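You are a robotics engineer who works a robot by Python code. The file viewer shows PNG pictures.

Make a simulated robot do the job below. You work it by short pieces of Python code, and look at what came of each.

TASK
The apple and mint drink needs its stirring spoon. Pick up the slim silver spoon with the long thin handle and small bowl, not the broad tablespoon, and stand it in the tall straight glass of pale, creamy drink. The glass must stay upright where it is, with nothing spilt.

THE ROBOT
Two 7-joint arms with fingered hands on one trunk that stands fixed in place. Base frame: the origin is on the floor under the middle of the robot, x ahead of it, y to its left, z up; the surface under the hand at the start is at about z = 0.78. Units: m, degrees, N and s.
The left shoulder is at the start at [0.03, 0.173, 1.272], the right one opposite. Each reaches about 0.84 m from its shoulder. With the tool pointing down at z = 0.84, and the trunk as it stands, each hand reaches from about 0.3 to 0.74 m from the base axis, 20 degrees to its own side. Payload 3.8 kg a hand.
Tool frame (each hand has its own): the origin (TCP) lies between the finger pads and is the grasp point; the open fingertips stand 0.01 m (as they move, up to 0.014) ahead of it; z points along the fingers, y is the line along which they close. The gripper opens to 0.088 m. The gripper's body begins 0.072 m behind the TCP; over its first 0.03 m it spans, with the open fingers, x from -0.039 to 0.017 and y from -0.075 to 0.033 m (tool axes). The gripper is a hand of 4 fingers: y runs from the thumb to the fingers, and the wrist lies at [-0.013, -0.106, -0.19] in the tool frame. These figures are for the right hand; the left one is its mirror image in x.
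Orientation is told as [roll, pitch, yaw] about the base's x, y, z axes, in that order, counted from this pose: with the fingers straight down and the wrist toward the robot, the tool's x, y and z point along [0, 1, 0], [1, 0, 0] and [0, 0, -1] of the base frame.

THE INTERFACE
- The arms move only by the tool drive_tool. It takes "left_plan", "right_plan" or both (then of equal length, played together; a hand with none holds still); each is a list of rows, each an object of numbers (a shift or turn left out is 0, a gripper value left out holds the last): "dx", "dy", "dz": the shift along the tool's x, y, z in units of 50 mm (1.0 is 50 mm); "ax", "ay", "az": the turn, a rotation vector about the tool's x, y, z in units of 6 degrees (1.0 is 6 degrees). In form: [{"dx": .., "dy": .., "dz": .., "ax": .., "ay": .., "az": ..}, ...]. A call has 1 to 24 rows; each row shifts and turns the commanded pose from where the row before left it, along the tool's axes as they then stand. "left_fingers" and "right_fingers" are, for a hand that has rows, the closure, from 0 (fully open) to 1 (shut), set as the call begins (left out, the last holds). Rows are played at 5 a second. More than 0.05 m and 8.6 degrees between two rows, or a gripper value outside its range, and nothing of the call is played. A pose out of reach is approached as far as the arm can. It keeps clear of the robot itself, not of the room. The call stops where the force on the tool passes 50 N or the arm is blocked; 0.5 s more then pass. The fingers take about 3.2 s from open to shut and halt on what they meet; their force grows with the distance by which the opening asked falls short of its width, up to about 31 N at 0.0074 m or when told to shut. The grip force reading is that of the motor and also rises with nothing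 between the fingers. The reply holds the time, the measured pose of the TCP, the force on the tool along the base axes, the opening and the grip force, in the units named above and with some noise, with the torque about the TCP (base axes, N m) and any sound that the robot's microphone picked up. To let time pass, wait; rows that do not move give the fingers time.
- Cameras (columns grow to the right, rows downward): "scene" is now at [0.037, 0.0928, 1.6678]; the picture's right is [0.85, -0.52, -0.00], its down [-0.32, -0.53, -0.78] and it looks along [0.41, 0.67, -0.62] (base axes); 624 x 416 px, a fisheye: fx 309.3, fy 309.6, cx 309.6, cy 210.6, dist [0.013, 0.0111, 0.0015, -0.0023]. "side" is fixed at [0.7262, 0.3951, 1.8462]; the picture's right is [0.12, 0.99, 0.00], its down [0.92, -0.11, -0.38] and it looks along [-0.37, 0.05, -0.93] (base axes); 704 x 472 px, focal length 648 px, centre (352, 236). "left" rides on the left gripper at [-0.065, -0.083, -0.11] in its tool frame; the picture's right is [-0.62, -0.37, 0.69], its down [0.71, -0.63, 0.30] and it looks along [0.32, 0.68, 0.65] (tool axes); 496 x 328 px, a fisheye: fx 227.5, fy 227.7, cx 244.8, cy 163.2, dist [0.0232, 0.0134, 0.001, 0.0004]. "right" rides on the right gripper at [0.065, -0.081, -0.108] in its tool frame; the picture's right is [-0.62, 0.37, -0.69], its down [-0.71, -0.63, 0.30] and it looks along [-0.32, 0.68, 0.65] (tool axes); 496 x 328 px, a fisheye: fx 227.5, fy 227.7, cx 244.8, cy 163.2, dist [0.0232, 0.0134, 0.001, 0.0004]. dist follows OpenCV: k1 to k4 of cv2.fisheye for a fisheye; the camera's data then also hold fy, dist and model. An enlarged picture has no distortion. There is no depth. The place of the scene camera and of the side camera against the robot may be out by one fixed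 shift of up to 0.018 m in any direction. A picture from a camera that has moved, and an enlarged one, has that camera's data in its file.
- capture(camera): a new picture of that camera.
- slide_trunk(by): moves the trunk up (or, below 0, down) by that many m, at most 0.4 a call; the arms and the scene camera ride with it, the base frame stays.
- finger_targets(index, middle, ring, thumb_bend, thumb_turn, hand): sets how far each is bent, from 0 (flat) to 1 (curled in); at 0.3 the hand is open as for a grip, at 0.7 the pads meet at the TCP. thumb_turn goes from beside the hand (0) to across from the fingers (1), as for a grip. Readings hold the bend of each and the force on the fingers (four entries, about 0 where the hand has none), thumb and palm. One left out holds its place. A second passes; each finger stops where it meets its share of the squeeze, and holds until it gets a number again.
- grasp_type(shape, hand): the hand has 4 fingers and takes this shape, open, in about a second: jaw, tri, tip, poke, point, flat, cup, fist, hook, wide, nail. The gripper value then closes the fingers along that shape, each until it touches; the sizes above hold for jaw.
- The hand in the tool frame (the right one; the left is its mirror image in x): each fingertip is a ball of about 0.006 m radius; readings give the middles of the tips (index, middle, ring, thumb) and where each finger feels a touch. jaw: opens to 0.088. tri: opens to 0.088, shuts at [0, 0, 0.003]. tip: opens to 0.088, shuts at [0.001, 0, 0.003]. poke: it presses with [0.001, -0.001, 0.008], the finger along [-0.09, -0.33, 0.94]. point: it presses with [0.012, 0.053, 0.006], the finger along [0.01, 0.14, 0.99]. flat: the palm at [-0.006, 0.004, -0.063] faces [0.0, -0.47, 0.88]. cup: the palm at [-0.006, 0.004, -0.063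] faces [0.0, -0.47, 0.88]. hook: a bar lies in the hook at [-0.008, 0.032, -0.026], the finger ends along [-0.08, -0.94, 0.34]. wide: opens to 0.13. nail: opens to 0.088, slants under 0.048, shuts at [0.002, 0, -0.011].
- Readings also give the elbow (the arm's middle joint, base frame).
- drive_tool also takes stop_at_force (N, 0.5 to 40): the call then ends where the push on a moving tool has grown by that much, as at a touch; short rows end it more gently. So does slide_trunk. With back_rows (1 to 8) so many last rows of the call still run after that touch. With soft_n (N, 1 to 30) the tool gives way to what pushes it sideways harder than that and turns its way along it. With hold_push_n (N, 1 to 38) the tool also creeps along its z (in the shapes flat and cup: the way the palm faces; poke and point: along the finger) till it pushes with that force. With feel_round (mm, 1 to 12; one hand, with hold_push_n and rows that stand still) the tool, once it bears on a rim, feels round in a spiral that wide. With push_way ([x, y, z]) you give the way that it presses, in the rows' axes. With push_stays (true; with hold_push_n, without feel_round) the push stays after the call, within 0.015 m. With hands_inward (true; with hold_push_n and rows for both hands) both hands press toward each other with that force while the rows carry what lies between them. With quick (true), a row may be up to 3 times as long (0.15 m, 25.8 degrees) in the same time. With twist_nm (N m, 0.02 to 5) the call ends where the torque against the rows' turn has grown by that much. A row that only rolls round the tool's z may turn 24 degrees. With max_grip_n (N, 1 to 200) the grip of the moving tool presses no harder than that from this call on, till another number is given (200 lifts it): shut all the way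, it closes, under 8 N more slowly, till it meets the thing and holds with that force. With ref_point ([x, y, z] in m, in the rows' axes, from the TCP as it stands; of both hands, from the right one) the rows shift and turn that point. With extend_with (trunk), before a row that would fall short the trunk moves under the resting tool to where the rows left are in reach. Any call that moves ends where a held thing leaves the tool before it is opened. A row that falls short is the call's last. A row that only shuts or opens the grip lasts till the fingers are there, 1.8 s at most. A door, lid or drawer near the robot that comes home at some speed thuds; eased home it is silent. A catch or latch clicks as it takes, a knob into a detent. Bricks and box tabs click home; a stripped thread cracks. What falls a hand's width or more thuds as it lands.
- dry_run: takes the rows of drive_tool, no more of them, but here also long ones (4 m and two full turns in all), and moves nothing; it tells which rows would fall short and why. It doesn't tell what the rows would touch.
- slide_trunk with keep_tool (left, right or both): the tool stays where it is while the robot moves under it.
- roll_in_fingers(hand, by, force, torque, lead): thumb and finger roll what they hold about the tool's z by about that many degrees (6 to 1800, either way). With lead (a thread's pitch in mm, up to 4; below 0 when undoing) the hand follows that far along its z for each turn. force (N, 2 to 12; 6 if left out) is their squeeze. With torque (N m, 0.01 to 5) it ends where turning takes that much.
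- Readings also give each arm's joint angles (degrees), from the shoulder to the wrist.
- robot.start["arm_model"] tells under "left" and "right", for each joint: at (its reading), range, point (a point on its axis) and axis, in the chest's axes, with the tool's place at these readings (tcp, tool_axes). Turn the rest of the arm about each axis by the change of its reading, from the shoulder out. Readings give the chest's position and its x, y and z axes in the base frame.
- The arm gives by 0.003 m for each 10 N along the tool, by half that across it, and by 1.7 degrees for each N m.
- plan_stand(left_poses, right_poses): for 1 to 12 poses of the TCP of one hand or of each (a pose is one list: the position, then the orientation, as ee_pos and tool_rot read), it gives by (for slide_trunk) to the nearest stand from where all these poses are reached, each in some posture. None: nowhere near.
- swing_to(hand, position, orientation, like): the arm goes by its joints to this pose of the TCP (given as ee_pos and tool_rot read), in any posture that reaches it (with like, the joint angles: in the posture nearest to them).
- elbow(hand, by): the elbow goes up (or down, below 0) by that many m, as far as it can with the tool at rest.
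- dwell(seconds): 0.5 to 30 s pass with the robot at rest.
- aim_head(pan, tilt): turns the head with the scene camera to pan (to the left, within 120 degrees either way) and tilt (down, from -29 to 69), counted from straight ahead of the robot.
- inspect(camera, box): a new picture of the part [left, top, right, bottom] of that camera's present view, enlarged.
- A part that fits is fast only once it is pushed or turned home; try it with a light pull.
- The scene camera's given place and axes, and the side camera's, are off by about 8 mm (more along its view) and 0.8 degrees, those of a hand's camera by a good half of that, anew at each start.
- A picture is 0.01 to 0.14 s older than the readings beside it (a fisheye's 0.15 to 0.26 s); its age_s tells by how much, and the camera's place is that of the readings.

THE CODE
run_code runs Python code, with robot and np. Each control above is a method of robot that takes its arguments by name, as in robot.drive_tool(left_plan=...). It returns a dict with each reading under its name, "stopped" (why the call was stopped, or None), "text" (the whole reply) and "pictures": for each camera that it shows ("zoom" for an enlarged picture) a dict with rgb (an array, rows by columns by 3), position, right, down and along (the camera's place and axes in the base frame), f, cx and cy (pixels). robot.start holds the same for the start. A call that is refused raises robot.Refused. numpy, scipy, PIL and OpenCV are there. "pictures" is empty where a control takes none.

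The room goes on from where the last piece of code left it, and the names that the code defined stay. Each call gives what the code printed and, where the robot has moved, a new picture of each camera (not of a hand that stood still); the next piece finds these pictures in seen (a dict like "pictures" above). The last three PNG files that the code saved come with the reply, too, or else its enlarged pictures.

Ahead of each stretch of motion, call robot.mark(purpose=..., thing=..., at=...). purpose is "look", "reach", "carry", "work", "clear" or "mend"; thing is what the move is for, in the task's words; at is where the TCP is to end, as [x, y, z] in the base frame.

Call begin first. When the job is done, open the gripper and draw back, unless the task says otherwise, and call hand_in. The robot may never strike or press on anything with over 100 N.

Request:
begin()

```text
The code runs in /workdir/runs/start0.
clock: 0.0
left_ee_pos: [0.3646, 0.4689, 1.1406]
left_tool_rot: [0.0, -0.1, 0.0]
left_contact_force: [-0.3, 0.5, -0.2]
left_wrist_torque: [-0.04, -0.02, -0.01]
left_gripper_width: 0.0875
left_gripper_force: 0.0
left_shape: jaw
left_bend: [0.3, 0.3, 0.3, 0.3, 0.97]
left_finger forces: [0.1, 0.0, 0.0, 0.0, 0.0, 0.0]
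left_fingertips: [[-0.0054, 0.0498, 0.0023], [0.0095, 0.0495, 0.0025], [0.0231, 0.0499, -0.0003], [-0.0005, -0.0494, 0.0015]]
left_joint angles: [50.7, 10.5, 1.2, 116.3, 48.7, 21.6, -97.3]
left_elbow: [0.0885, 0.3466, 1.5383]
right_ee_pos: [0.5838, 0.1146, 1.131]
right_tool_rot: [0.0, 0.0, 0.1]
right_contact_force: [-0.2, -0.1, 0.1]
right_wrist_torque: [0.02, 0.01, 0.01]
right_gripper_width: 0.0873
right_gripper_force: 0.1
right_shape: jaw
right_bend: [0.3, 0.3, 0.3, 0.3, 0.97]
right_finger forces: [0.0, 0.0, 0.0, 0.0, 0.0, 0.0]
right_fingertips: [[0.0048, 0.0482, 0.0022], [-0.0087, 0.0501, 0.0024], [-0.024, 0.0503, 0.0006], [0.0002, -0.0498, 0.0006]]
right_joint angles: [-32.9, 58.1, -2.3, 77.8, -62.7, 36.1, 75.4]
right_elbow: [0.2754, -0.072, 1.455]
trunk travel left (down, up): [-0.279, 0.311]
chest position: [0.0001, -0.0003, 1.2715]
chest axes: [[1.0, 0.0004, -0.0003], [-0.0004, 1.0, -0.0002], [0.0003, 0.0002, 1.0]]
head pan, tilt: [58.6, 38.4]
at 0 s; pictures: scene, right, left, side
```

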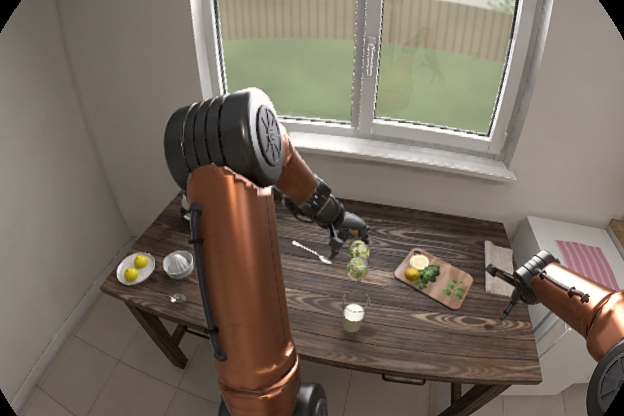

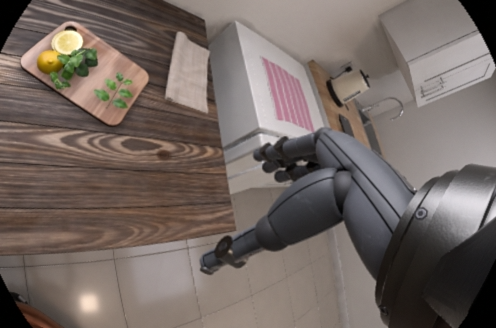

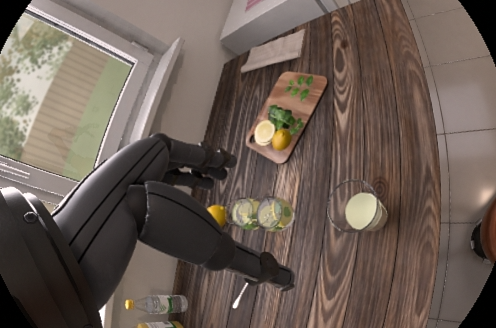

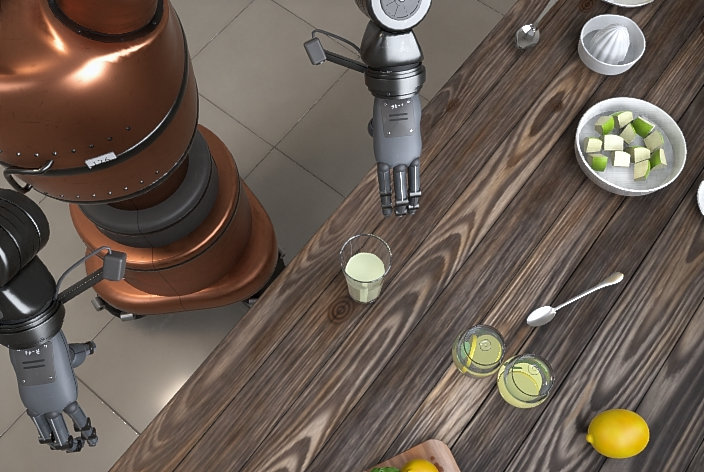

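```python
from PIL import Image
import cv2
print(robot.start.keys())
print(robot.start['arm_model'])
for k,v in robot.start['pictures'].items():
    print(k,{a:b for a,b in v.items() if a!='rgb'})
def save(p,n): Image.fromarray(p['rgb']).save(n)
z1=robot.inspect(camera='side',box=[510,250,640,340])['pictures']['zoom']; save(z1,'z1.png')
z2=robot.inspect(camera='side',box=[470,0,600,80])['pictures']['zoom']; save(z2,'z2.png')
z3=robot.inspect(camera='side',box=[300,220,430,315])['pictures']['zoom']; save(z3,'z3.png')
print({a:b for a,b in z1.items() if a!='rgb'},z1['rgb'].shape)
```

```text
dict_keys(['stopped', 'text', 'clock', 'left_ee_pos', 'left_tool_rot', 'left_contact_force', 'left_wrist_torque', 'left_gripper_width', 'left_gripper_force', 'left_shape', 'left_bend', 'left_finger forces', 'left_fingertips', 'left_joint angles', 'left_elbow', 'right_ee_pos', 'right_tool_rot', 'right_contact_force', 'right_wrist_torque', 'right_gripper_width', 'right_gripper_force', 'right_shape', 'right_bend', 'right_finger forces', 'right_fingertips', 'right_joint angles', 'right_elbow', 'trunk travel left (down, up)', 'chest position', 'chest axes', 'head pan, tilt', 'pictures', 'arm_model'])
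{'left': {'at': [50.7, 10.5, 1.22, 116.28, 48.71, 21.61, -97.3], 'range': [[-129.0, 129.0], [-84.0, 118.0], [-147.0, 147.0], [2.0, 147.0], [-164.0, 164.0], [-115.0, 115.0], [-172.0, 172.0]], 'point': [[0.0297, 0.119, -0.1483], [0.0297, 0.1732, 0.0003], [0.0408, 0.2186, 0.085], [0.0895, 0.3473, 0.2674], [0.1529, 0.4071, 0.2151], [0.2586, 0.4811, 0.0592], [0.3007, 0.4811, 0.0033]], 'axis': [[-0.0002, 0.3427, 0.9394], [-0.7738, 0.595, -0.2173], [-0.1152, -0.4695, -0.8754], [-0.7604, 0.6088, -0.2264], [-0.5222, -0.3656, 0.7705], [-0.792, -0.1273, -0.5971], [-0.602, -0.0004, 0.7985]], 'slides': [False, False, False, False, False, False, False], 'tcp': [0.3645, 0.4685, -0.1306], 'tool_axes': [[-0.0004, 1.0, 0.0002], [1.0, 0.0004, 0.0002], [0.0002, 0.0002, -1.0]]}, 'right': {'at': [-32.93, 58.1, -2.26, 77.78, -62.66, 36.14, 75.36], 'range': [[-129.0, 129.0], [-84.0, 118.0], [-147.0, 147.0], [2.0, 147.0], [-164.0, 164.0], [-115.0, 115.0], [-172.0, 172.0]], 'point': [[0.0297, -0.1194, -0.1483], [0.0297, -0.1737, 0.0002], [0.0986, -0.1493, 0.0636], [0.2758, -0.0735, 0.1862], [0.3547, -0.0144, 0.1614], [0.4771, 0.1011, 0.0491], [0.5193, 0.1012, -0.0068]], 'axis': [[0.0002, 0.3431, -0.9393], [-0.5437, 0.7884, 0.2878], [0.7124, 0.2522, 0.6549], [-0.5258, 0.8099, 0.26], [0.6051, 0.5709, -0.5549], [-0.7726, 0.2526, -0.5825], [0.6021, 0.0004, -0.7984]], 'slides': [False, False, False, False, False, False, False], 'tcp': [0.5831, 0.1138, -0.1407], 'tool_axes': [[-0.0004, 1.0, 0.0002], [1.0, 0.0004, 0.0004], [0.0004, 0.0002, -1.0]]}}
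scene {'position': array([0.037 , 0.0928, 1.6678]), 'right': array([ 8.535e-01, -5.210e-01, -1.000e-04]), 'down': array([-0.3238, -0.5302, -0.7836]), 'along': array([ 0.4082,  0.6689, -0.6213]), 'f': 309.3, 'cx': 309.6, 'cy': 210.6, 'fy': 309.6, 'dist': array([ 0.013 ,  0.0111,  0.0015, -0.0023]), 'model': 'fisheye', 'age_s': 0.239}
right {'position': array([0.5026, 0.1784, 1.2381]), 'right': array([ 0.3684, -0.6201,  0.6927]), 'down': array([-0.6295, -0.7147, -0.305 ]), 'along': array([ 0.6841, -0.3238, -0.6536]), 'f': 227.5, 'cx': 244.8, 'cy': 163.2, 'fy': 227.7, 'dist': array([0.0232, 0.0134, 0.001 , 0.0004]), 'model': 'fisheye', 'age_s': 0.25}
left {'position': array([0.2829, 0.4043, 1.2507]), 'right': array([-0.3662, -0.6203, -0.6937]), 'down': array([-0.6307,  0.7136, -0.305 ]), 'along': array([ 0.6843,  0.3257, -0.6524]), 'f': 227.5, 'cx': 244.8, 'cy': 163.2, 'fy': 227.7, 'dist': array([0.0232, 0.0134, 0.001 , 0.0004]), 'model': 'fisheye', 'age_s': 0.193}
side {'position': array([0.7262, 0.3951, 1.8462]), 'right': array([0.1225, 0.9925, 0.    ]), 'down': array([ 0.92  , -0.1136, -0.375 ]), 'along': array([-0.3722,  0.0459, -0.927 ]), 'f': 648.4, 'cx': 352.0, 'cy': 236.0, 'age_s': 0.127}
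{'position': array([0.7262, 0.3951, 1.8462]), 'right': array([0.1225, 0.9925, 0.    ]), 'down': array([ 0.92  , -0.1136, -0.375 ]), 'along': array([-0.3722,  0.0459, -0.927 ]), 'f': 3400.5, 'cx': -817.5, 'cy': -73.4, 'age_s': 0.127} (472, 704, 3)
at 0 s; pictures: z1.png, z2.png, z3.png
```

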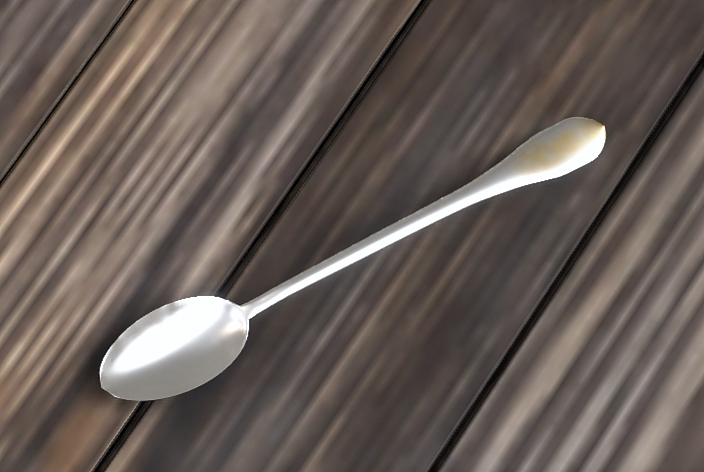

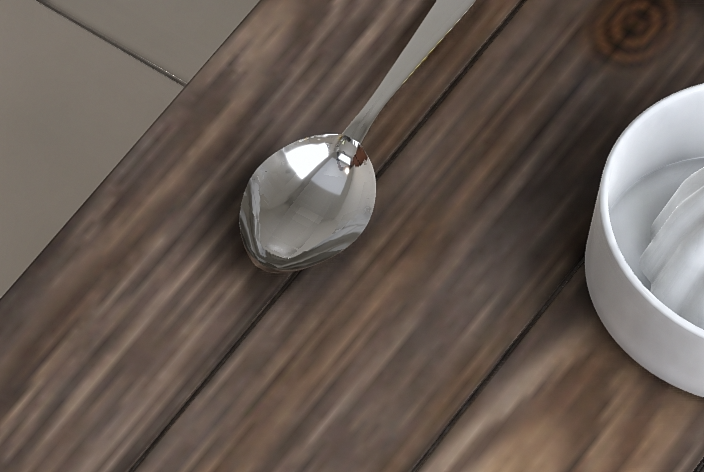

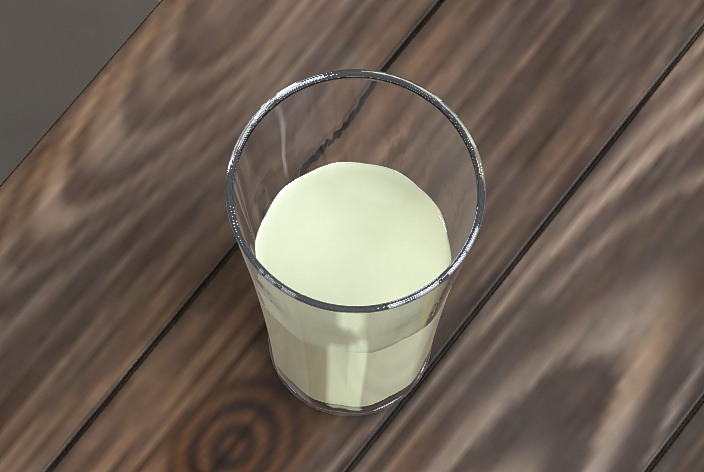

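```python
s1=robot.inspect(camera='scene',box=[280,225,355,275])['pictures']['zoom']; save(s1,'s1.png')
s2=robot.inspect(camera='scene',box=[310,282,400,342])['pictures']['zoom']; save(s2,'s2.png')
l2=robot.inspect(camera='left',box=[305,170,410,240])['pictures']['zoom']; save(l2,'l2.png')
for p in (s1,s2,l2): print({a:b for a,b in p.items() if a!='rgb'},p['rgb'].shape)
```

```text
{'position': array([0.037 , 0.0928, 1.6678]), 'right': array([ 8.535e-01, -5.210e-01, -1.000e-04]), 'down': array([-0.3238, -0.5302, -0.7836]), 'along': array([ 0.4082,  0.6689, -0.6213]), 'f': 2327.8, 'cx': 251.0, 'cy': 10.7, 'age_s': 0.239} (624, 624, 3)
{'position': array([0.037 , 0.0928, 1.6678]), 'right': array([ 8.535e-01, -5.210e-01, -1.000e-04]), 'down': array([-0.3238, -0.5302, -0.7836]), 'along': array([ 0.4082,  0.6689, -0.6213]), 'f': 1961.6, 'cx': -2.8, 'cy': -373.5, 'age_s': 0.239} (624, 624, 3)
{'position': array([0.2829, 0.4043, 1.2507]), 'right': array([-0.3662, -0.6203, -0.6937]), 'down': array([-0.6307,  0.7136, -0.305 ]), 'along': array([ 0.6843,  0.3257, -0.6524]), 'f': 780.3, 'cx': -211.5, 'cy': 71.5, 'age_s': 0.193} (496, 496, 3)
at 0 s; pictures: s1.png, s2.png, l2.png
```

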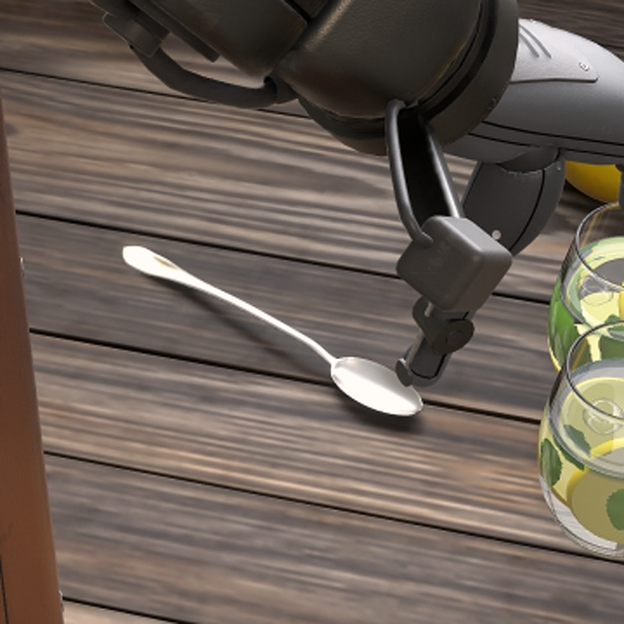

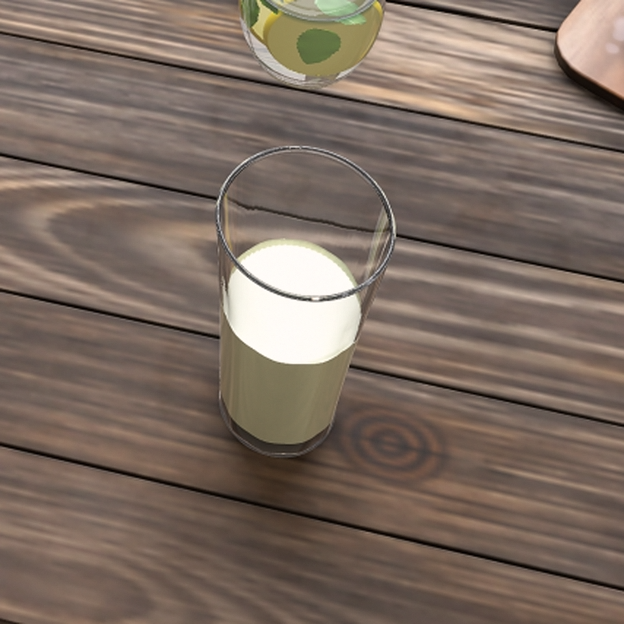

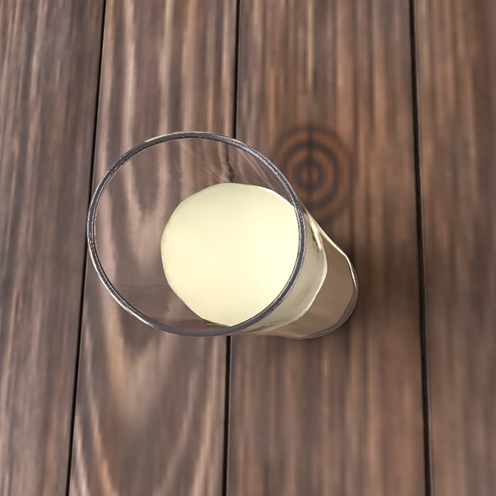

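```python
def ray(p,u,v):
    if p.get('model')=='fisheye':
        K=np.array([[p['f'],0,p['cx']],[0,p['fy'],p['cy']],[0,0,1.]])
        x,y=(u-p['cx'])/p['f'],(v-p['cy'])/p['fy']
        td=np.hypot(x,y); k=p['dist']; t=td
        for i in range(30): t=td/(1+k[0]*t**2+k[1]*t**4+k[2]*t**6+k[3]*t**8)
        d=np.sin(t)*(x*p['right']+y*p['down'])/max(td,1e-9)+np.cos(t)*p['along']
    else:
        d=(u-p['cx'])/p['f']*p['right']+(v-p['cy'])/p['f']*p['down']+p['along']
    return np.array(p['position']),d/np.linalg.norm(d)
def proj(p,X):
    d=np.array(X)-p['position']; x,y,z=d@p['right'],d@p['down'],d@p['along']
    if p.get('model')=='fisheye':
        r=np.hypot(x,y); t=np.arctan2(r,z); k=p['dist']; td=t*(1+k[0]*t**2+k[1]*t**4+k[2]*t**6+k[3]*t**8)
        return np.array([p['cx']+p['f']*td*x/r,p['cy']+p['fy']*td*y/r]).T
    return np.array([p['cx']+p['f']*x/z,p['cy']+p['f']*y/z]).T
def onz(p,u,v,z):
    o,d=ray(p,u,v); return o+d*(z-o[2])/d[2]
def tri(*obs):
    A=np.zeros((3,3));b=np.zeros(3);R=[]
    for p,u,v in obs:
        o,d=ray(p,u,v);M=np.eye(3)-np.outer(d,d);A+=M;b+=M@o;R.append((o,M))
    X=np.linalg.solve(A,b)
    return X.round(4),[round(float(np.linalg.norm(M@(X-o))),4) for o,M in R]
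np.set_printoptions(precision=4,suppress=True)
print('knot',tri((z3,229,443),(s2,392,441)),tri((z3,229,443),(l2,308,174)),tri((s2,392,441),(l2,308,174)))
for o in ((z3,229,443),(s2,392,441),(l2,308,174)): print(onz(*o,0.78))
print('rim',tri((z3,356,191),(s2,306,223)),tri((z3,356,191),(l2,196,234)),tri((s2,306,223),(l2,196,234)))
print('handle end',tri((z1,604,126),(s1,123,251)))
print('neck',tri((z1,246,312),(s1,334,362)))
print('tip',tri((z1,102,386),(s1,423,405)))
for o in ((z1,604,126),(z1,246,312),(z1,102,386),(s1,123,251),(s1,334,362),(s1,423,405)): print(onz(*o,0.785))
l1=robot.inspect(camera='left',box=[205,260,285,328])['pictures']['zoom']; save(l1,'l1.png')
s3=robot.inspect(camera='scene',box=[100,180,240,320])['pictures']['zoom']; save(s3,'s3.png')
z4=robot.inspect(camera='side',box=[420,230,704,440])['pictures']['zoom']; save(z4,'z4.png')
```

```text
knot (array([0.4389, 0.4077, 0.8109]), [0.0039, 0.0039]) (array([0.4286, 0.4093, 0.7805]), [0.0024, 0.0024]) (array([0.4251, 0.4028, 0.8223]), [0.0098, 0.0098])
[0.4285 0.4117 0.78  ]
[0.4548 0.4153 0.78  ]
[0.4287 0.4069 0.78  ]
rim (array([0.4063, 0.4518, 0.9505]), [0.0039, 0.0039]) (array([0.3937, 0.4539, 0.9196]), [0.0034, 0.0034]) (array([0.3844, 0.4385, 0.9764]), [0.01, 0.01])
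handle end (array([0.4372, 0.8865, 0.808 ]), [0.0055, 0.0055])
neck (array([0.4848, 0.7554, 0.8158]), [0.005, 0.005])
tip (array([0.5033, 0.7043, 0.8214]), [0.0044, 0.0044])
[0.4276 0.9029 0.785 ]
[0.4749 0.771  0.785 ]
[0.4931 0.7196 0.785 ]
[0.4492 0.901  0.785 ]
[0.5023 0.7736 0.785 ]
[0.5245 0.7257 0.785 ]
at 0 s; pictures: l1.png, s3.png, z4.png
```

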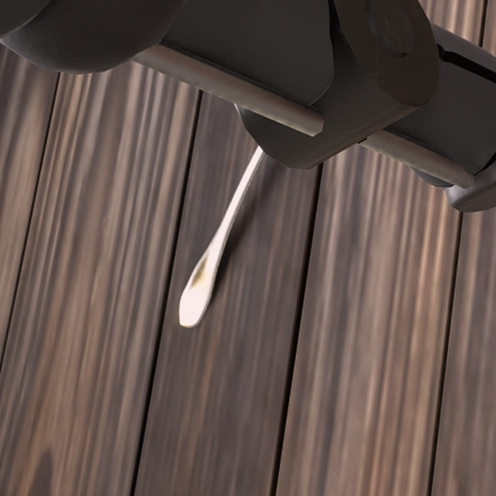

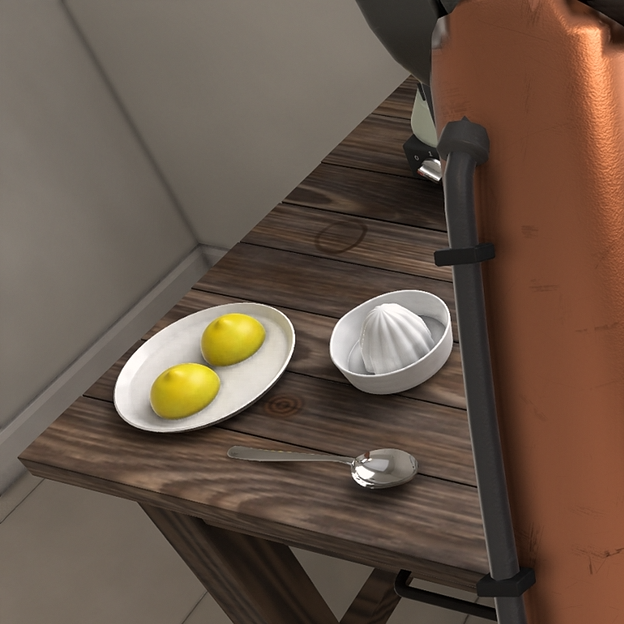

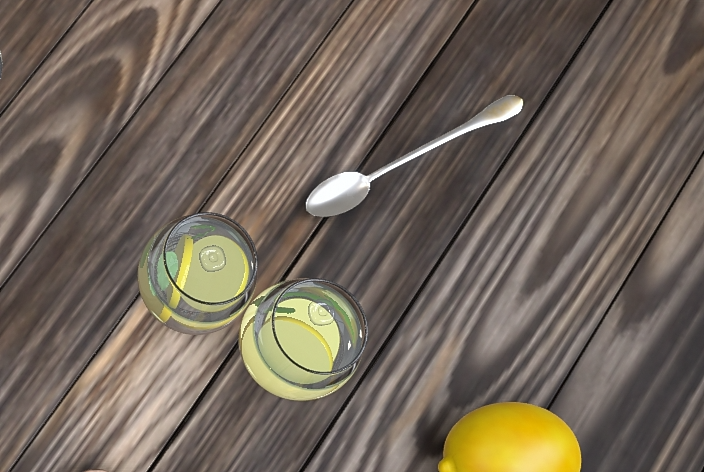

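```python
from scipy.spatial.transform import Rotation as Ro
print('handle end',tri((z1,604,126),(l1,186,328)), onz(l1,186,328,0.785))
P0=robot.start['pictures']
def ortho(p,x0,x1,y0,y1,res,z=0.78):
    xs=np.arange(x1,x0,-res); ys=np.arange(y1,y0,-res)
    X,Y=np.meshgrid(xs,ys,indexing='ij')
    pts=np.stack([X.ravel(),Y.ravel(),np.full(X.size,z)],1)
    uv=proj(p,pts).reshape(X.shape+(2,)).astype(np.float32)
    return cv2.remap(p['rgb'],uv[...,0]-0.5,uv[...,1]-0.5,cv2.INTER_LINEAR)
def grid(im,x0,x1,y0,y1,res,step=0.1):
    im=im.copy()
    for x in np.arange(np.ceil(x0/step)*step,x1,step):
        r=int(round((x1-x)/res)); cv2.line(im,(0,r),(im.shape[1],r),(0,255,255),1); cv2.putText(im,'x%.2f'%x,(2,r-2),0,0.4,(255,255,0))
    for y in np.arange(np.ceil(y0/step)*step,y1,step):
        c=int(round((y1-y)/res)); cv2.line(im,(c,0),(c,im.shape[0]),(0,255,255),1); cv2.putText(im,'y%.2f'%y,(c+2,12),0,0.4,(255,255,0))
    return im
B=(0.0,0.9,0.1,1.1,0.001)
for k in ('side','left'):
    Image.fromarray(grid(ortho(P0[k],*B),*B)).save('o_%s.png'%k)
R0=np.array([[0,1,0],[1,0,0],[0,0,-1.]]).T
def rpy2R(r): return Ro.from_euler('xyz',r,degrees=True).as_matrix()@R0
def R2rpy(R): return Ro.from_matrix(R@R0.T).as_euler('xyz',degrees=True)
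AM=robot.start['arm_model']
def fk(hand,q,cz):
    m=AM[hand]; R=np.eye(3); t=np.zeros(3); pts=[]
    for i in range(7):
        a=np.array(m['axis'][i]); a/=np.linalg.norm(a); p=np.array(m['point'][i])
        pts.append(R@p+t+[0,0,cz])
        Ri=Ro.from_rotvec(a*np.radians(q[i]-m['at'][i])).as_matrix()
        t=R@(p-Ri@p)+t; R=R@Ri
    return R@np.array(m['tcp'])+t+[0,0,cz], R@np.array(m['tool_axes']).T, np.array(pts)
q=list(AM['left']['at'])
for e in (2,5,10,15,20,30,40,60):
    q[3]=e; _,_,pts=fk('left',q,1.2715); print(e,np.linalg.norm(pts[5]-pts[1]))
for s in (0.03,0.06,0.08,0.1,0.12,0.15):
    p=np.array([0.4931,0.7196,0.79])+s*np.array([-0.337,0.941,0])
    r=robot.plan_stand(left_poses=[list(p)+[0,0,19.7]]); print(s,r['text'] if isinstance(r,dict) else r)
```

```text
handle end (array([0.4225, 0.9116, 0.7667]), [0.0001, 0.0001]) [0.4173 0.8923 0.785 ]
2 0.6212206342129055
5 0.6225828723574088
10 0.623906239103906
15 0.6240438209550732
20 0.6229953547871242
30 0.6173505639363828
40 0.6070150345273913
60 0.572623329026282
0.03 by: None
0.06 by: None
0.08 by: None
0.1 by: None
0.12 by: None
0.15 by: None
at 0 s; pictures: scene, side, o_side.png, o_left.png
```

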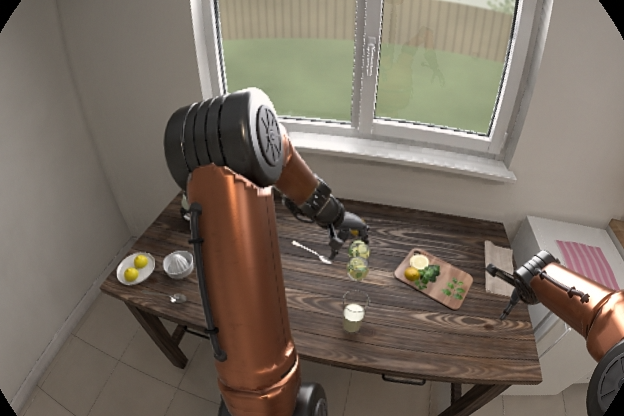

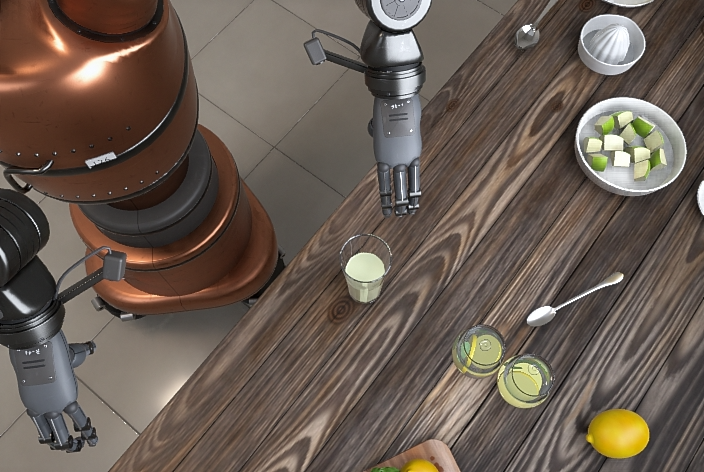

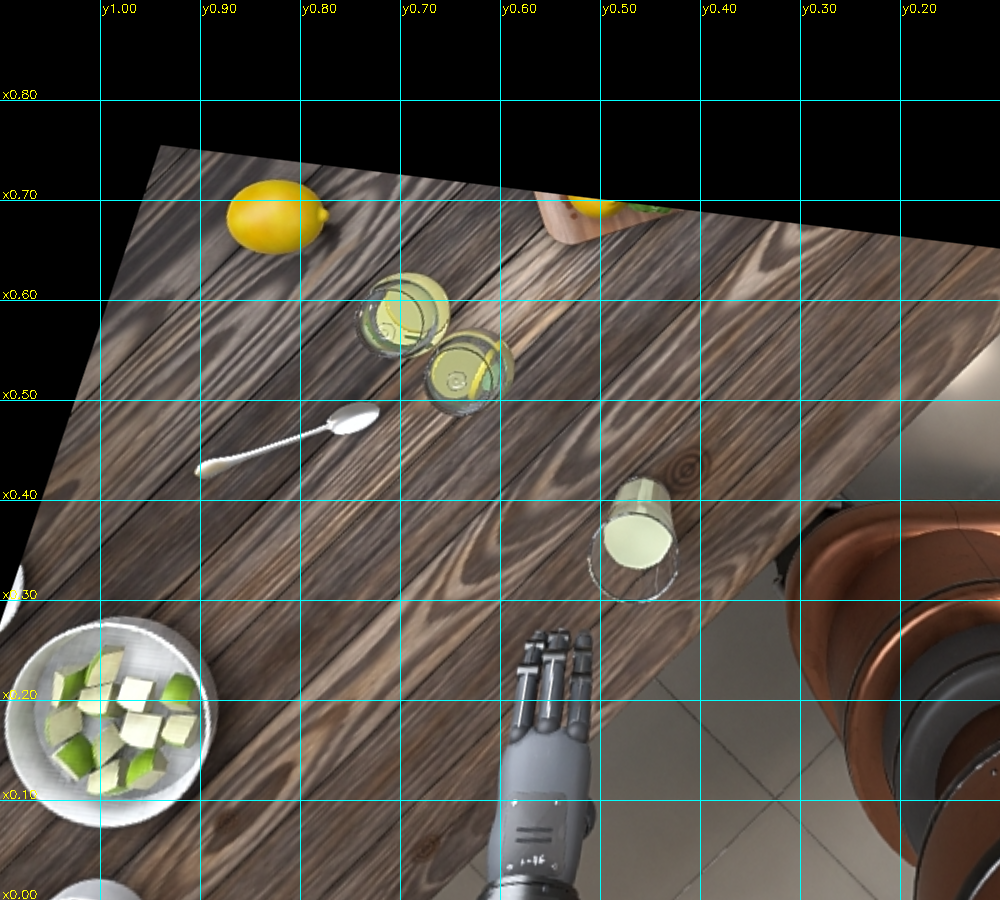

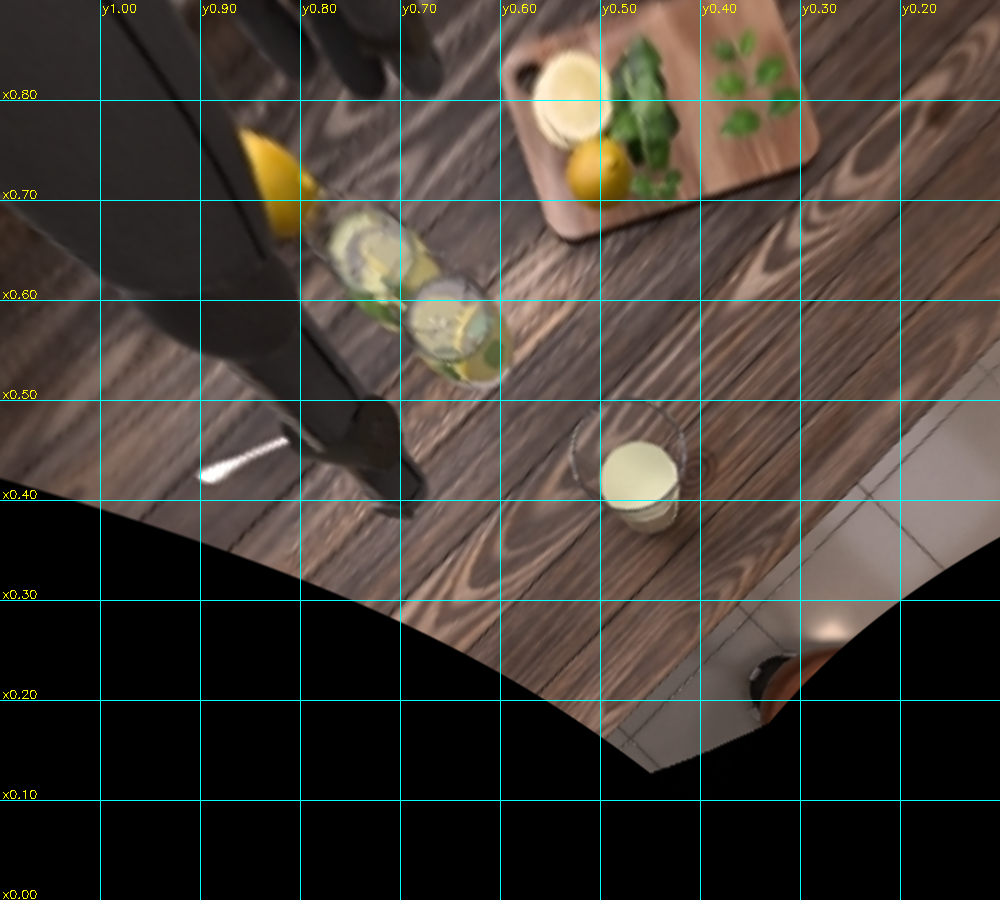

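```python
S=robot.start
def tips(r,h):
    R=rpy2R(r[h+'_tool_rot']); return np.array(r[h+'_ee_pos'])+np.array(r[h+'_fingertips'])@R.T
def mark(p,pts,n,col=(255,0,0),rad=None):
    im=p['rgb'].copy()
    for X in pts:
        u,v=proj(p,X); 
        cv2.drawMarker(im,(int(round(u)),int(round(v))),col,0,8,1)
        if rad: cv2.circle(im,(int(round(u)),int(round(v))),int(rad*p['f']/((X-p['position'])@p['along'])),col,1)
    Image.fromarray(im).save(n)
c1=robot.inspect(camera='side',box=[340,150,460,230])['pictures']['zoom']; mark(c1,tips(S,'left'),'c1.png',rad=0.006)
c2=robot.inspect(camera='side',box=[10,385,130,465])['pictures']['zoom']; mark(c2,tips(S,'right'),'c2.png',rad=0.006)
c3=robot.inspect(camera='left',box=[150,120,320,310])['pictures']['zoom']; mark(c3,tips(S,'left'),'c3.png',rad=0.006)
```

```text
at 0 s; pictures: c1.png, c2.png, c3.png
```

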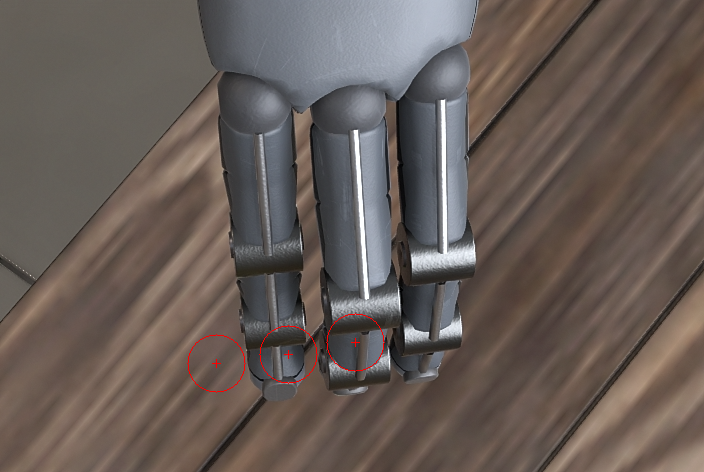

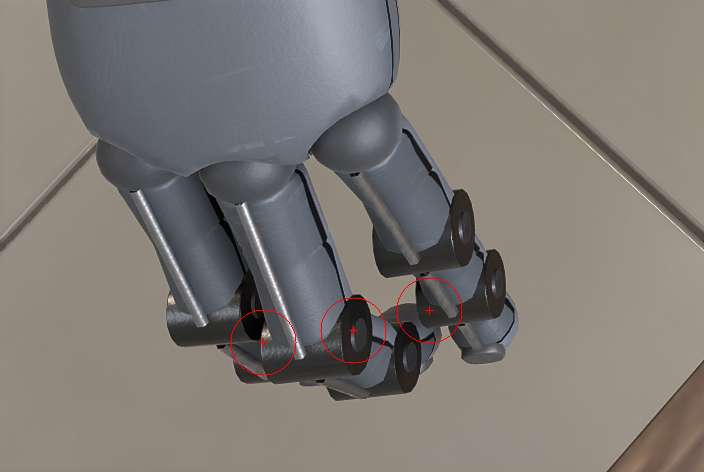

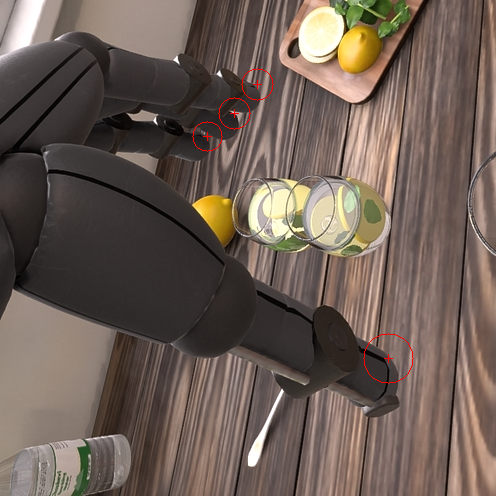

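```python
def tiles(cam,boxes): return [robot.inspect(camera=cam,box=b)['pictures']['zoom'] for b in boxes]
T={}
T['side']=tiles('side',[[x,y,x+234,y+157] for x in (120,295,470) for y in (0,157,314)])
T['scene']=tiles('scene',[[x,y,x+110,y+110] for x in (270,360,440) for y in (200,285)]+[[110,230,220,340]])
T['left']=tiles('left',[[x,y,x+120,y+120] for x in (215,320) for y in (0,105,208)])
T['right']=tiles('right',[[x,y,x+130,y+130] for x in (5,110) for y in (20,125)])
c4=robot.inspect(camera='scene',box=[315,210,385,270])['pictures']['zoom']; mark(c4,tips(S,'left'),'c4.png',rad=0.006)
c5=robot.inspect(camera='scene',box=[470,255,545,330])['pictures']['zoom']; mark(c5,tips(S,'right'),'c5.png',rad=0.006)
c6=robot.inspect(camera='right',box=[180,130,330,290])['pictures']['zoom']; mark(c6,tips(S,'right'),'c6.png',rad=0.006)
```

```text
at 0 s; pictures: c4.png, c5.png, c6.png
```

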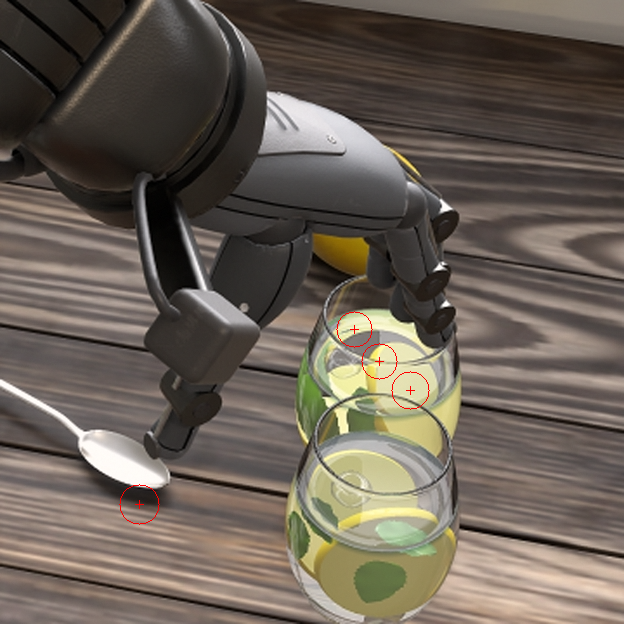

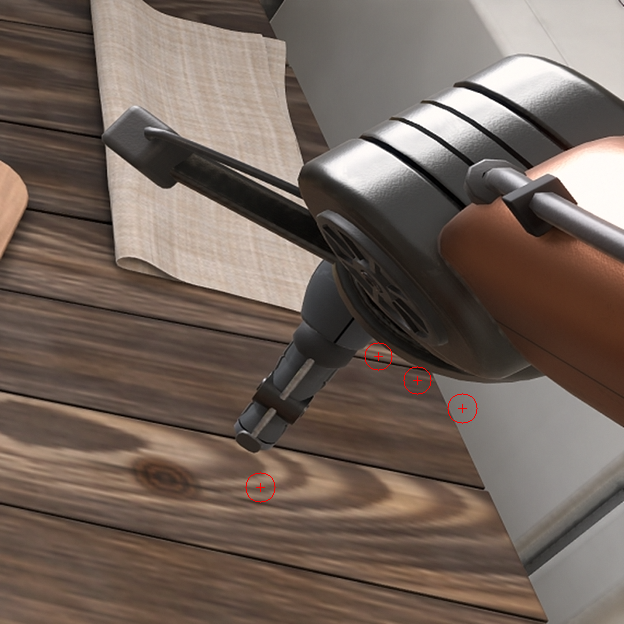

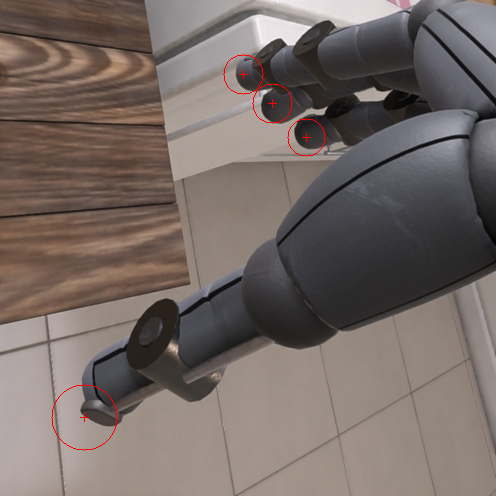

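```python
from scipy.optimize import least_squares
def corr(p,c):
    A=np.array([p['right'],p['down'],p['along']]).T
    U,_,Vt=np.linalg.svd(A); A=U@Vt
    A2=A@Ro.from_rotvec(c[3:]).as_matrix()
    q=dict(p); q['position']=p['position']+A@c[:3]; q['right'],q['down'],q['along']=A2.T
    return q
def hp(im):
    g=cv2.cvtColor(im,cv2.COLOR_RGB2GRAY).astype(np.float32)
    g=np.log(g+20)
    return cv2.GaussianBlur(g,(0,0),1.0)-cv2.GaussianBlur(g,(0,0),8)
def match(pa,ca,pb,cb,z,srch=40,B=(-0.1,1.1,-0.1,1.2,0.001),hw=28,thr=0.72,step=40):
    a=corr(pa,ca); b=corr(pb,cb)
    A=ortho(a,*B,z=z); Bm=ortho(b,*B,z=z)
    ma=A.sum(2)>0; mb=Bm.sum(2)>0
    if (ma&mb).sum()<5000: return []
    ha,hb=hp(A),hp(Bm); out=[]
    for r in range(hw+srch,A.shape[0]-hw-srch,step):
        for c in range(hw+srch,A.shape[1]-hw-srch,step):
            if not ma[r-hw-6:r+hw+7,c-hw-6:c+hw+7].all() or not mb[r,c]: continue
            m=cv2.matchTemplate(hb[r-hw-srch:r+hw+srch+1,c-hw-srch:c+hw+srch+1],ha[r-hw:r+hw+1,c-hw:c+hw+1],cv2.TM_CCOEFF_NORMED)
            i,j=np.unravel_index(m.argmax(),m.shape)
            if m[i,j]<thr or min(i,j)<1 or max(i,j)>=2*srch: continue
            r2,c2_=r+i-srch,c+j-srch
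            if not mb[r2-hw-6:r2+hw+7,c2_-hw-6:c2_+hw+7].all(): continue
            H=-np.array([[m[i+1,j]-2*m[i,j]+m[i-1,j],(m[i+1,j+1]+m[i-1,j-1]-m[i+1,j-1]-m[i-1,j+1])/4],[0,m[i,j+1]-2*m[i,j]+m[i,j-1]]]); H[1,0]=H[0,1]
            g=np.array([m[i+1,j]-m[i-1,j],m[i,j+1]-m[i,j-1]])/2
            d=np.clip(np.linalg.solve(H,g),-1,1)
            Xa=np.array([B[1]-r*B[4],B[3]-c*B[4],z]); Xb=np.array([B[1]-(r2+d[0])*B[4],B[3]-(c2_+d[1])*B[4],z])
            out.append((proj(a,Xa),proj(b,Xb),m[i,j]))
    return out
cams=['side','scene','left','right']
tl,tr=tips(S,'left'),tips(S,'right')
FT=[('side',c1,tl[0],(277,369)),('side',c1,tl[1],(349,365)),('side',c1,tl[2],(417,355)),('side',c2,tr[0],(488,325)),('side',c2,tr[1],(410,341)),
    ('scene',c4,tl[3],(172,438)),('scene',c4,tl[0],(428,330)),('scene',c4,tl[2],(382,272)),('scene',c5,tr[3],(257,431)),
    ('left',c3,tl[0],(243,98)),('left',c3,tl[1],(219,123)),('left',c3,tl[2],(194,146)),('left',c3,tl[3],(374,377)),
    ('right',c6,tr[0],(255,72)),('right',c6,tr[1],(279,104)),('right',c6,tr[2],(312,131)),('right',c6,tr[3],(110,385))]
def onzv(p,uv,z):
    d=((uv[:,0:1]-p['cx'])/p['f'])*p['right']+((uv[:,1:2]-p['cy'])/p['f'])*p['down']+p['along']
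    return p['position']+d*((z-p['position'][2])/d[:,2:3])
def solve(M,x0=None,zp=(0.78,0.005)):
    def res(x):
        C={k:x[6*i:6*i+6] for i,k in enumerate(cams)}; z=x[24]; r=[[(z-zp[0])/zp[1]]]
        for k in cams:
            s=(0.011,0.009) if k in('side','scene') else (0.003,0.006)
            r+= [C[k][:3]/s[0],C[k][3:]/s[1]]
        for k,p,X,uv in FT:
            q=corr(p,C[k]); r.append((proj(q,X)-uv)*((X-q['position'])@q['along'])/q['f']/0.0013)
        for ka,pa,kb,pb,ua,ub in M:
            d=(onzv(corr(pa,C[ka]),ua,z)-onzv(corr(pb,C[kb]),ub,z))[:,:2]
            e=np.concatenate([d@np.array([0.67,0.74])/0.0008,d@np.array([0.74,-0.67])/0.002])
            r.append(np.sign(e)*np.sqrt(2*np.log1p(e**2/2)))
        return np.concatenate(r)
    if x0 is None: x0=np.r_[np.zeros(24),0.78]
    s=least_squares(res,x0,x_scale=0.01); return s
s=solve([]); x=s.x
import itertools,time
for srch in (25,8):
    C={k:x[6*i:6*i+6] for i,k in enumerate(cams)}; M=[]
    t0=time.time()
    for ka,kb in itertools.combinations(cams,2):
        n=0
        for pa in T[ka]:
            h,w=pa['rgb'].shape[:2]; fa=onzv(corr(pa,C[ka]),np.array([[0,0],[w,0],[0,h],[w,h.__float__()]]),0.78)
            for pb in T[kb]:
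                h,w=pb['rgb'].shape[:2]; fb=onzv(corr(pb,C[kb]),np.array([[0,0],[w,0],[0,h],[w,float(h)]]),0.78)
                lo=np.maximum(np.maximum(fa.min(0),fb.min(0)),-0.1); hi=np.minimum(np.minimum(fa.max(0),fb.max(0)),1.2)
                if (hi-lo)[:2].min()<0.08: continue
                o=match(pa,C[ka],pb,C[kb],x[24],srch=srch,B=(lo[0]-0.03,hi[0]+0.03,lo[1]-0.03,hi[1]+0.03,0.001))
                if o: M.append((ka,pa,kb,pb,np.array([a[0] for a in o]),np.array([a[1] for a in o]))); n+=len(o)
        print(ka,kb,n,end='; ')
    s=solve(M,x); x=s.x; print(time.time()-t0,'cost',s.cost,len(s.fun)); print(x[:24].reshape(4,6),x[24])
print(np.sqrt(np.diag(np.linalg.inv(s.jac.T@s.jac))))
print(s.fun[25:25+2*len(FT)].round(1))
C={k:x[6*i:6*i+6] for i,k in enumerate(cams)}; ZT=x[24]
```

```text
side scene 116; side left 98; side right 35; scene left 360; scene right 426; left right 309; 4.9517364501953125 cost 927.9167945676234 2747
[[-0.0032 -0.0019  0.0086 -0.0003 -0.0125 -0.0042]
 [-0.0027  0.0112 -0.0148 -0.0089 -0.0108 -0.0017]
 [ 0.0037 -0.0044 -0.0014  0.0028  0.0065 -0.0016]
 [-0.0027  0.0002 -0.0137  0.0024 -0.0046 -0.0066]] 0.7825198585890214
side scene 105; side left 75; side right 31; scene left 341; scene right 420; left right 306; 3.97517466545105 cost 608.1376931640826 2615
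[[-0.0041 -0.0024  0.0076 -0.0012 -0.0107 -0.0021]
 [-0.0035  0.0111 -0.0147 -0.0085 -0.0093  0.    ]
 [ 0.0035 -0.0041 -0.0007  0.0044  0.007   0.0004]
 [-0.0028  0.0004 -0.0135  0.0008 -0.0044 -0.0049]] 0.7815784055571979
[0.0015 0.0015 0.0013 0.0017 0.0017 0.0015 0.0012 0.0008 0.0012 0.0007
 0.0015 0.0011 0.0005 0.0005 0.0007 0.0012 0.0007 0.0011 0.0005 0.0004
 0.0007 0.0012 0.001  0.0011 0.0012]
[ 0.3 -0.   0.5 -0.8  0.5 -1.  -1.1 -0.4 -0.8  0.3 -0.6  0.1  1.6 -0.2
 -0.5 -0.3  0.2 -0.2  0.4 -0.2  0.6  0.9  0.1  0.7 -0.8 -0.1 -0.5  0.7
  0.1 -0.4 -0.2  0.7  0.5 -0.6]
at 0 s; pictures: none, as the robot has not moved
```

```python
Z1=corr(z1,C['side']);S1=corr(s1,C['scene']);L1=corr(l1,C['left']);Z3=corr(z3,C['side']);S2=corr(s2,C['scene']);L2=corr(l2,C['left'])
print('knot',tri((Z3,229,443),(S2,392,441),(L2,308,174)))
print('rim',tri((Z3,356,191),(S2,306,223),(L2,196,234)))
print('end',tri((Z1,604,126),(S1,123,251)),tri((Z1,604,126),(S1,123,251),(L1,186,328)))
print('neck',tri((Z1,246,312),(S1,334,362)))
print('tip',tri((Z1,102,386),(S1,423,405)))
def fitcirc(obs,x0):
    def r(x): return np.concatenate([np.linalg.norm(onzv(p,np.array(uv,float),x[2])[:,:2]-x[:2],axis=1)-x[3] for p,uv in obs])
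    s=least_squares(r,x0); return s.x,np.abs(s.fun).max()
print('rim outer',fitcirc([(Z3,[(356,69),(227,190),(486,190),(356,313)]),(S2,[(298,146),(216,212),(397,235),(315,302)]),(L2,[(190,131),(86,232),(306,238),(200,337)])],[0.39,0.44,0.92,0.037]))
print('liquid',fitcirc([(Z3,[(348,162),(255,245),(451,255)]),(S2,[(288,241),(228,295),(361,310),(295,364)]),(L2,[(228,183),(161,250),(225,326)])],[0.39,0.44,0.86,0.03]))
def centerline(p,cols,lo,hi,th):
    g=p['rgb'].astype(float).min(2); out=[]
    for c in cols:
        a,b=int(lo(c)),int(hi(c)); idx=np.where(g[a:b,c]>th)[0]+a
        out.append((c+.5,idx.min(),idx.max()+1))
    return np.array(out)
ea=centerline(z1,range(255,600,10),lambda c:312-(c-246)*0.52-45,lambda c:312-(c-246)*0.52+45,125)
eb=centerline(s1,range(128,332,6),lambda c:251+(c-123)*0.47-25,lambda c:251+(c-123)*0.47+25,195)
print(ea[::4],eb[::4])
mb=np.c_[eb[:,0],eb[:,1:].mean(1)]
tip=tri((Z1,102,386),(S1,423,405))[0]
for u,v0,v1 in ea:
    zs=np.linspace(0.775,0.81,141); best=[]
    for z in zs:
        uv=proj(S1,onz(Z1,u,(v0+v1)/2,z)); best.append(abs(np.interp(uv[0],mb[:,0],mb[:,1])-uv[1]))
    z=zs[np.argmin(best)]; X=onz(Z1,u,(v0+v1)/2,z)
    print(X,'s %.3f w %.4f'%(np.linalg.norm((X-tip)[:2]),(v1-v0)*0.89*1.07/3400))
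```

```text
knot (array([0.4265, 0.3972, 0.7856]), [0.0007, 0.0004, 0.001])
rim (array([0.3927, 0.442 , 0.9284]), [0.0006, 0.0015, 0.0019])
end (array([0.4212, 0.8844, 0.7807]), [0.0004, 0.0004]) (array([0.4208, 0.8848, 0.78  ]), [0.0002, 0.0008, 0.0009])
neck (array([0.4707, 0.7511, 0.7893]), [0.0003, 0.0003])
tip (array([0.49  , 0.6993, 0.7953]), [0.0001, 0.0001])
rim outer (array([0.3936, 0.4423, 0.9308, 0.039 ]), np.float64(0.0004966810438867958))
liquid (array([0.3935, 0.4418, 0.8702, 0.031 ]), np.float64(0.0016174877717182005))
[[255.5 298.  315. ]
 [295.5 277.  292. ]
 [335.5 255.  272. ]
 [375.5 234.  252. ]
 [415.5 213.  232. ]
 [455.5 191.  212. ]
 [495.5 166.  196. ]
 [535.5 135.  183. ]
 [575.5 122.  170. ]] [[128.5 247.  264. ]
 [152.5 252.  274. ]
 [176.5 268.  280. ]
 [200.5 281.  288. ]
 [224.5 292.  299. ]
 [248.5 304.  311. ]
 [272.5 317.  324. ]
 [296.5 331.  337. ]
 [320.5 346.  354. ]]
[0.4697 0.754  0.7918] s 0.058 w 0.0048
[0.4684 0.7576 0.7915] s 0.062 w 0.0048
[0.4672 0.7608 0.7928] s 0.066 w 0.0042
[0.466  0.7641 0.7935] s 0.069 w 0.0045
[0.4647 0.7676 0.7937] s 0.073 w 0.0042
[0.4633 0.771  0.794 ] s 0.077 w 0.0045
[0.4621 0.7746 0.794 ] s 0.080 w 0.0045
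[0.4608 0.7781 0.7943] s 0.084 w 0.0048
[0.4594 0.7818 0.7937] s 0.088 w 0.0048
[0.4581 0.7854 0.7935] s 0.092 w 0.0048
[0.4567 0.789  0.7935] s 0.096 w 0.0050
[0.4554 0.7927 0.7933] s 0.100 w 0.0050
[0.4541 0.7963 0.793 ] s 0.103 w 0.0050
[0.4528 0.7998 0.7933] s 0.107 w 0.0053
[0.4514 0.8036 0.7928] s 0.111 w 0.0053
[0.45   0.8074 0.7922] s 0.115 w 0.0053
[0.4487 0.8111 0.792 ] s 0.119 w 0.0053
[0.4472 0.8148 0.7918] s 0.123 w 0.0056
[0.4459 0.8186 0.7913] s 0.127 w 0.0056
[0.4444 0.8223 0.791 ] s 0.131 w 0.0059
[0.443  0.8261 0.7905] s 0.135 w 0.0059
[0.4416 0.8301 0.7895] s 0.139 w 0.0062
[0.4401 0.8339 0.7893] s 0.144 w 0.0064
[0.4387 0.8377 0.789 ] s 0.148 w 0.0073
[0.4372 0.8416 0.7882] s 0.152 w 0.0084
[0.4356 0.8455 0.7878] s 0.156 w 0.0092
[0.4339 0.8494 0.7873] s 0.160 w 0.0109
[0.4324 0.8531 0.7875] s 0.164 w 0.0120
[0.4311 0.857  0.7868] s 0.168 w 0.0134
[0.4297 0.8612 0.7853] s 0.173 w 0.0140
[0.4286 0.8652 0.7842] s 0.177 w 0.0148
[0.4274 0.8693 0.783 ] s 0.181 w 0.0154
[0.4267 0.8736 0.781 ] s 0.185 w 0.0134
[0.4266 0.878  0.7783] s 0.190 w 0.0101
[0.4251 0.8825 0.7762] s 0.194 w 0.0090
at 0 s; pictures: none, as the robot has not moved
```

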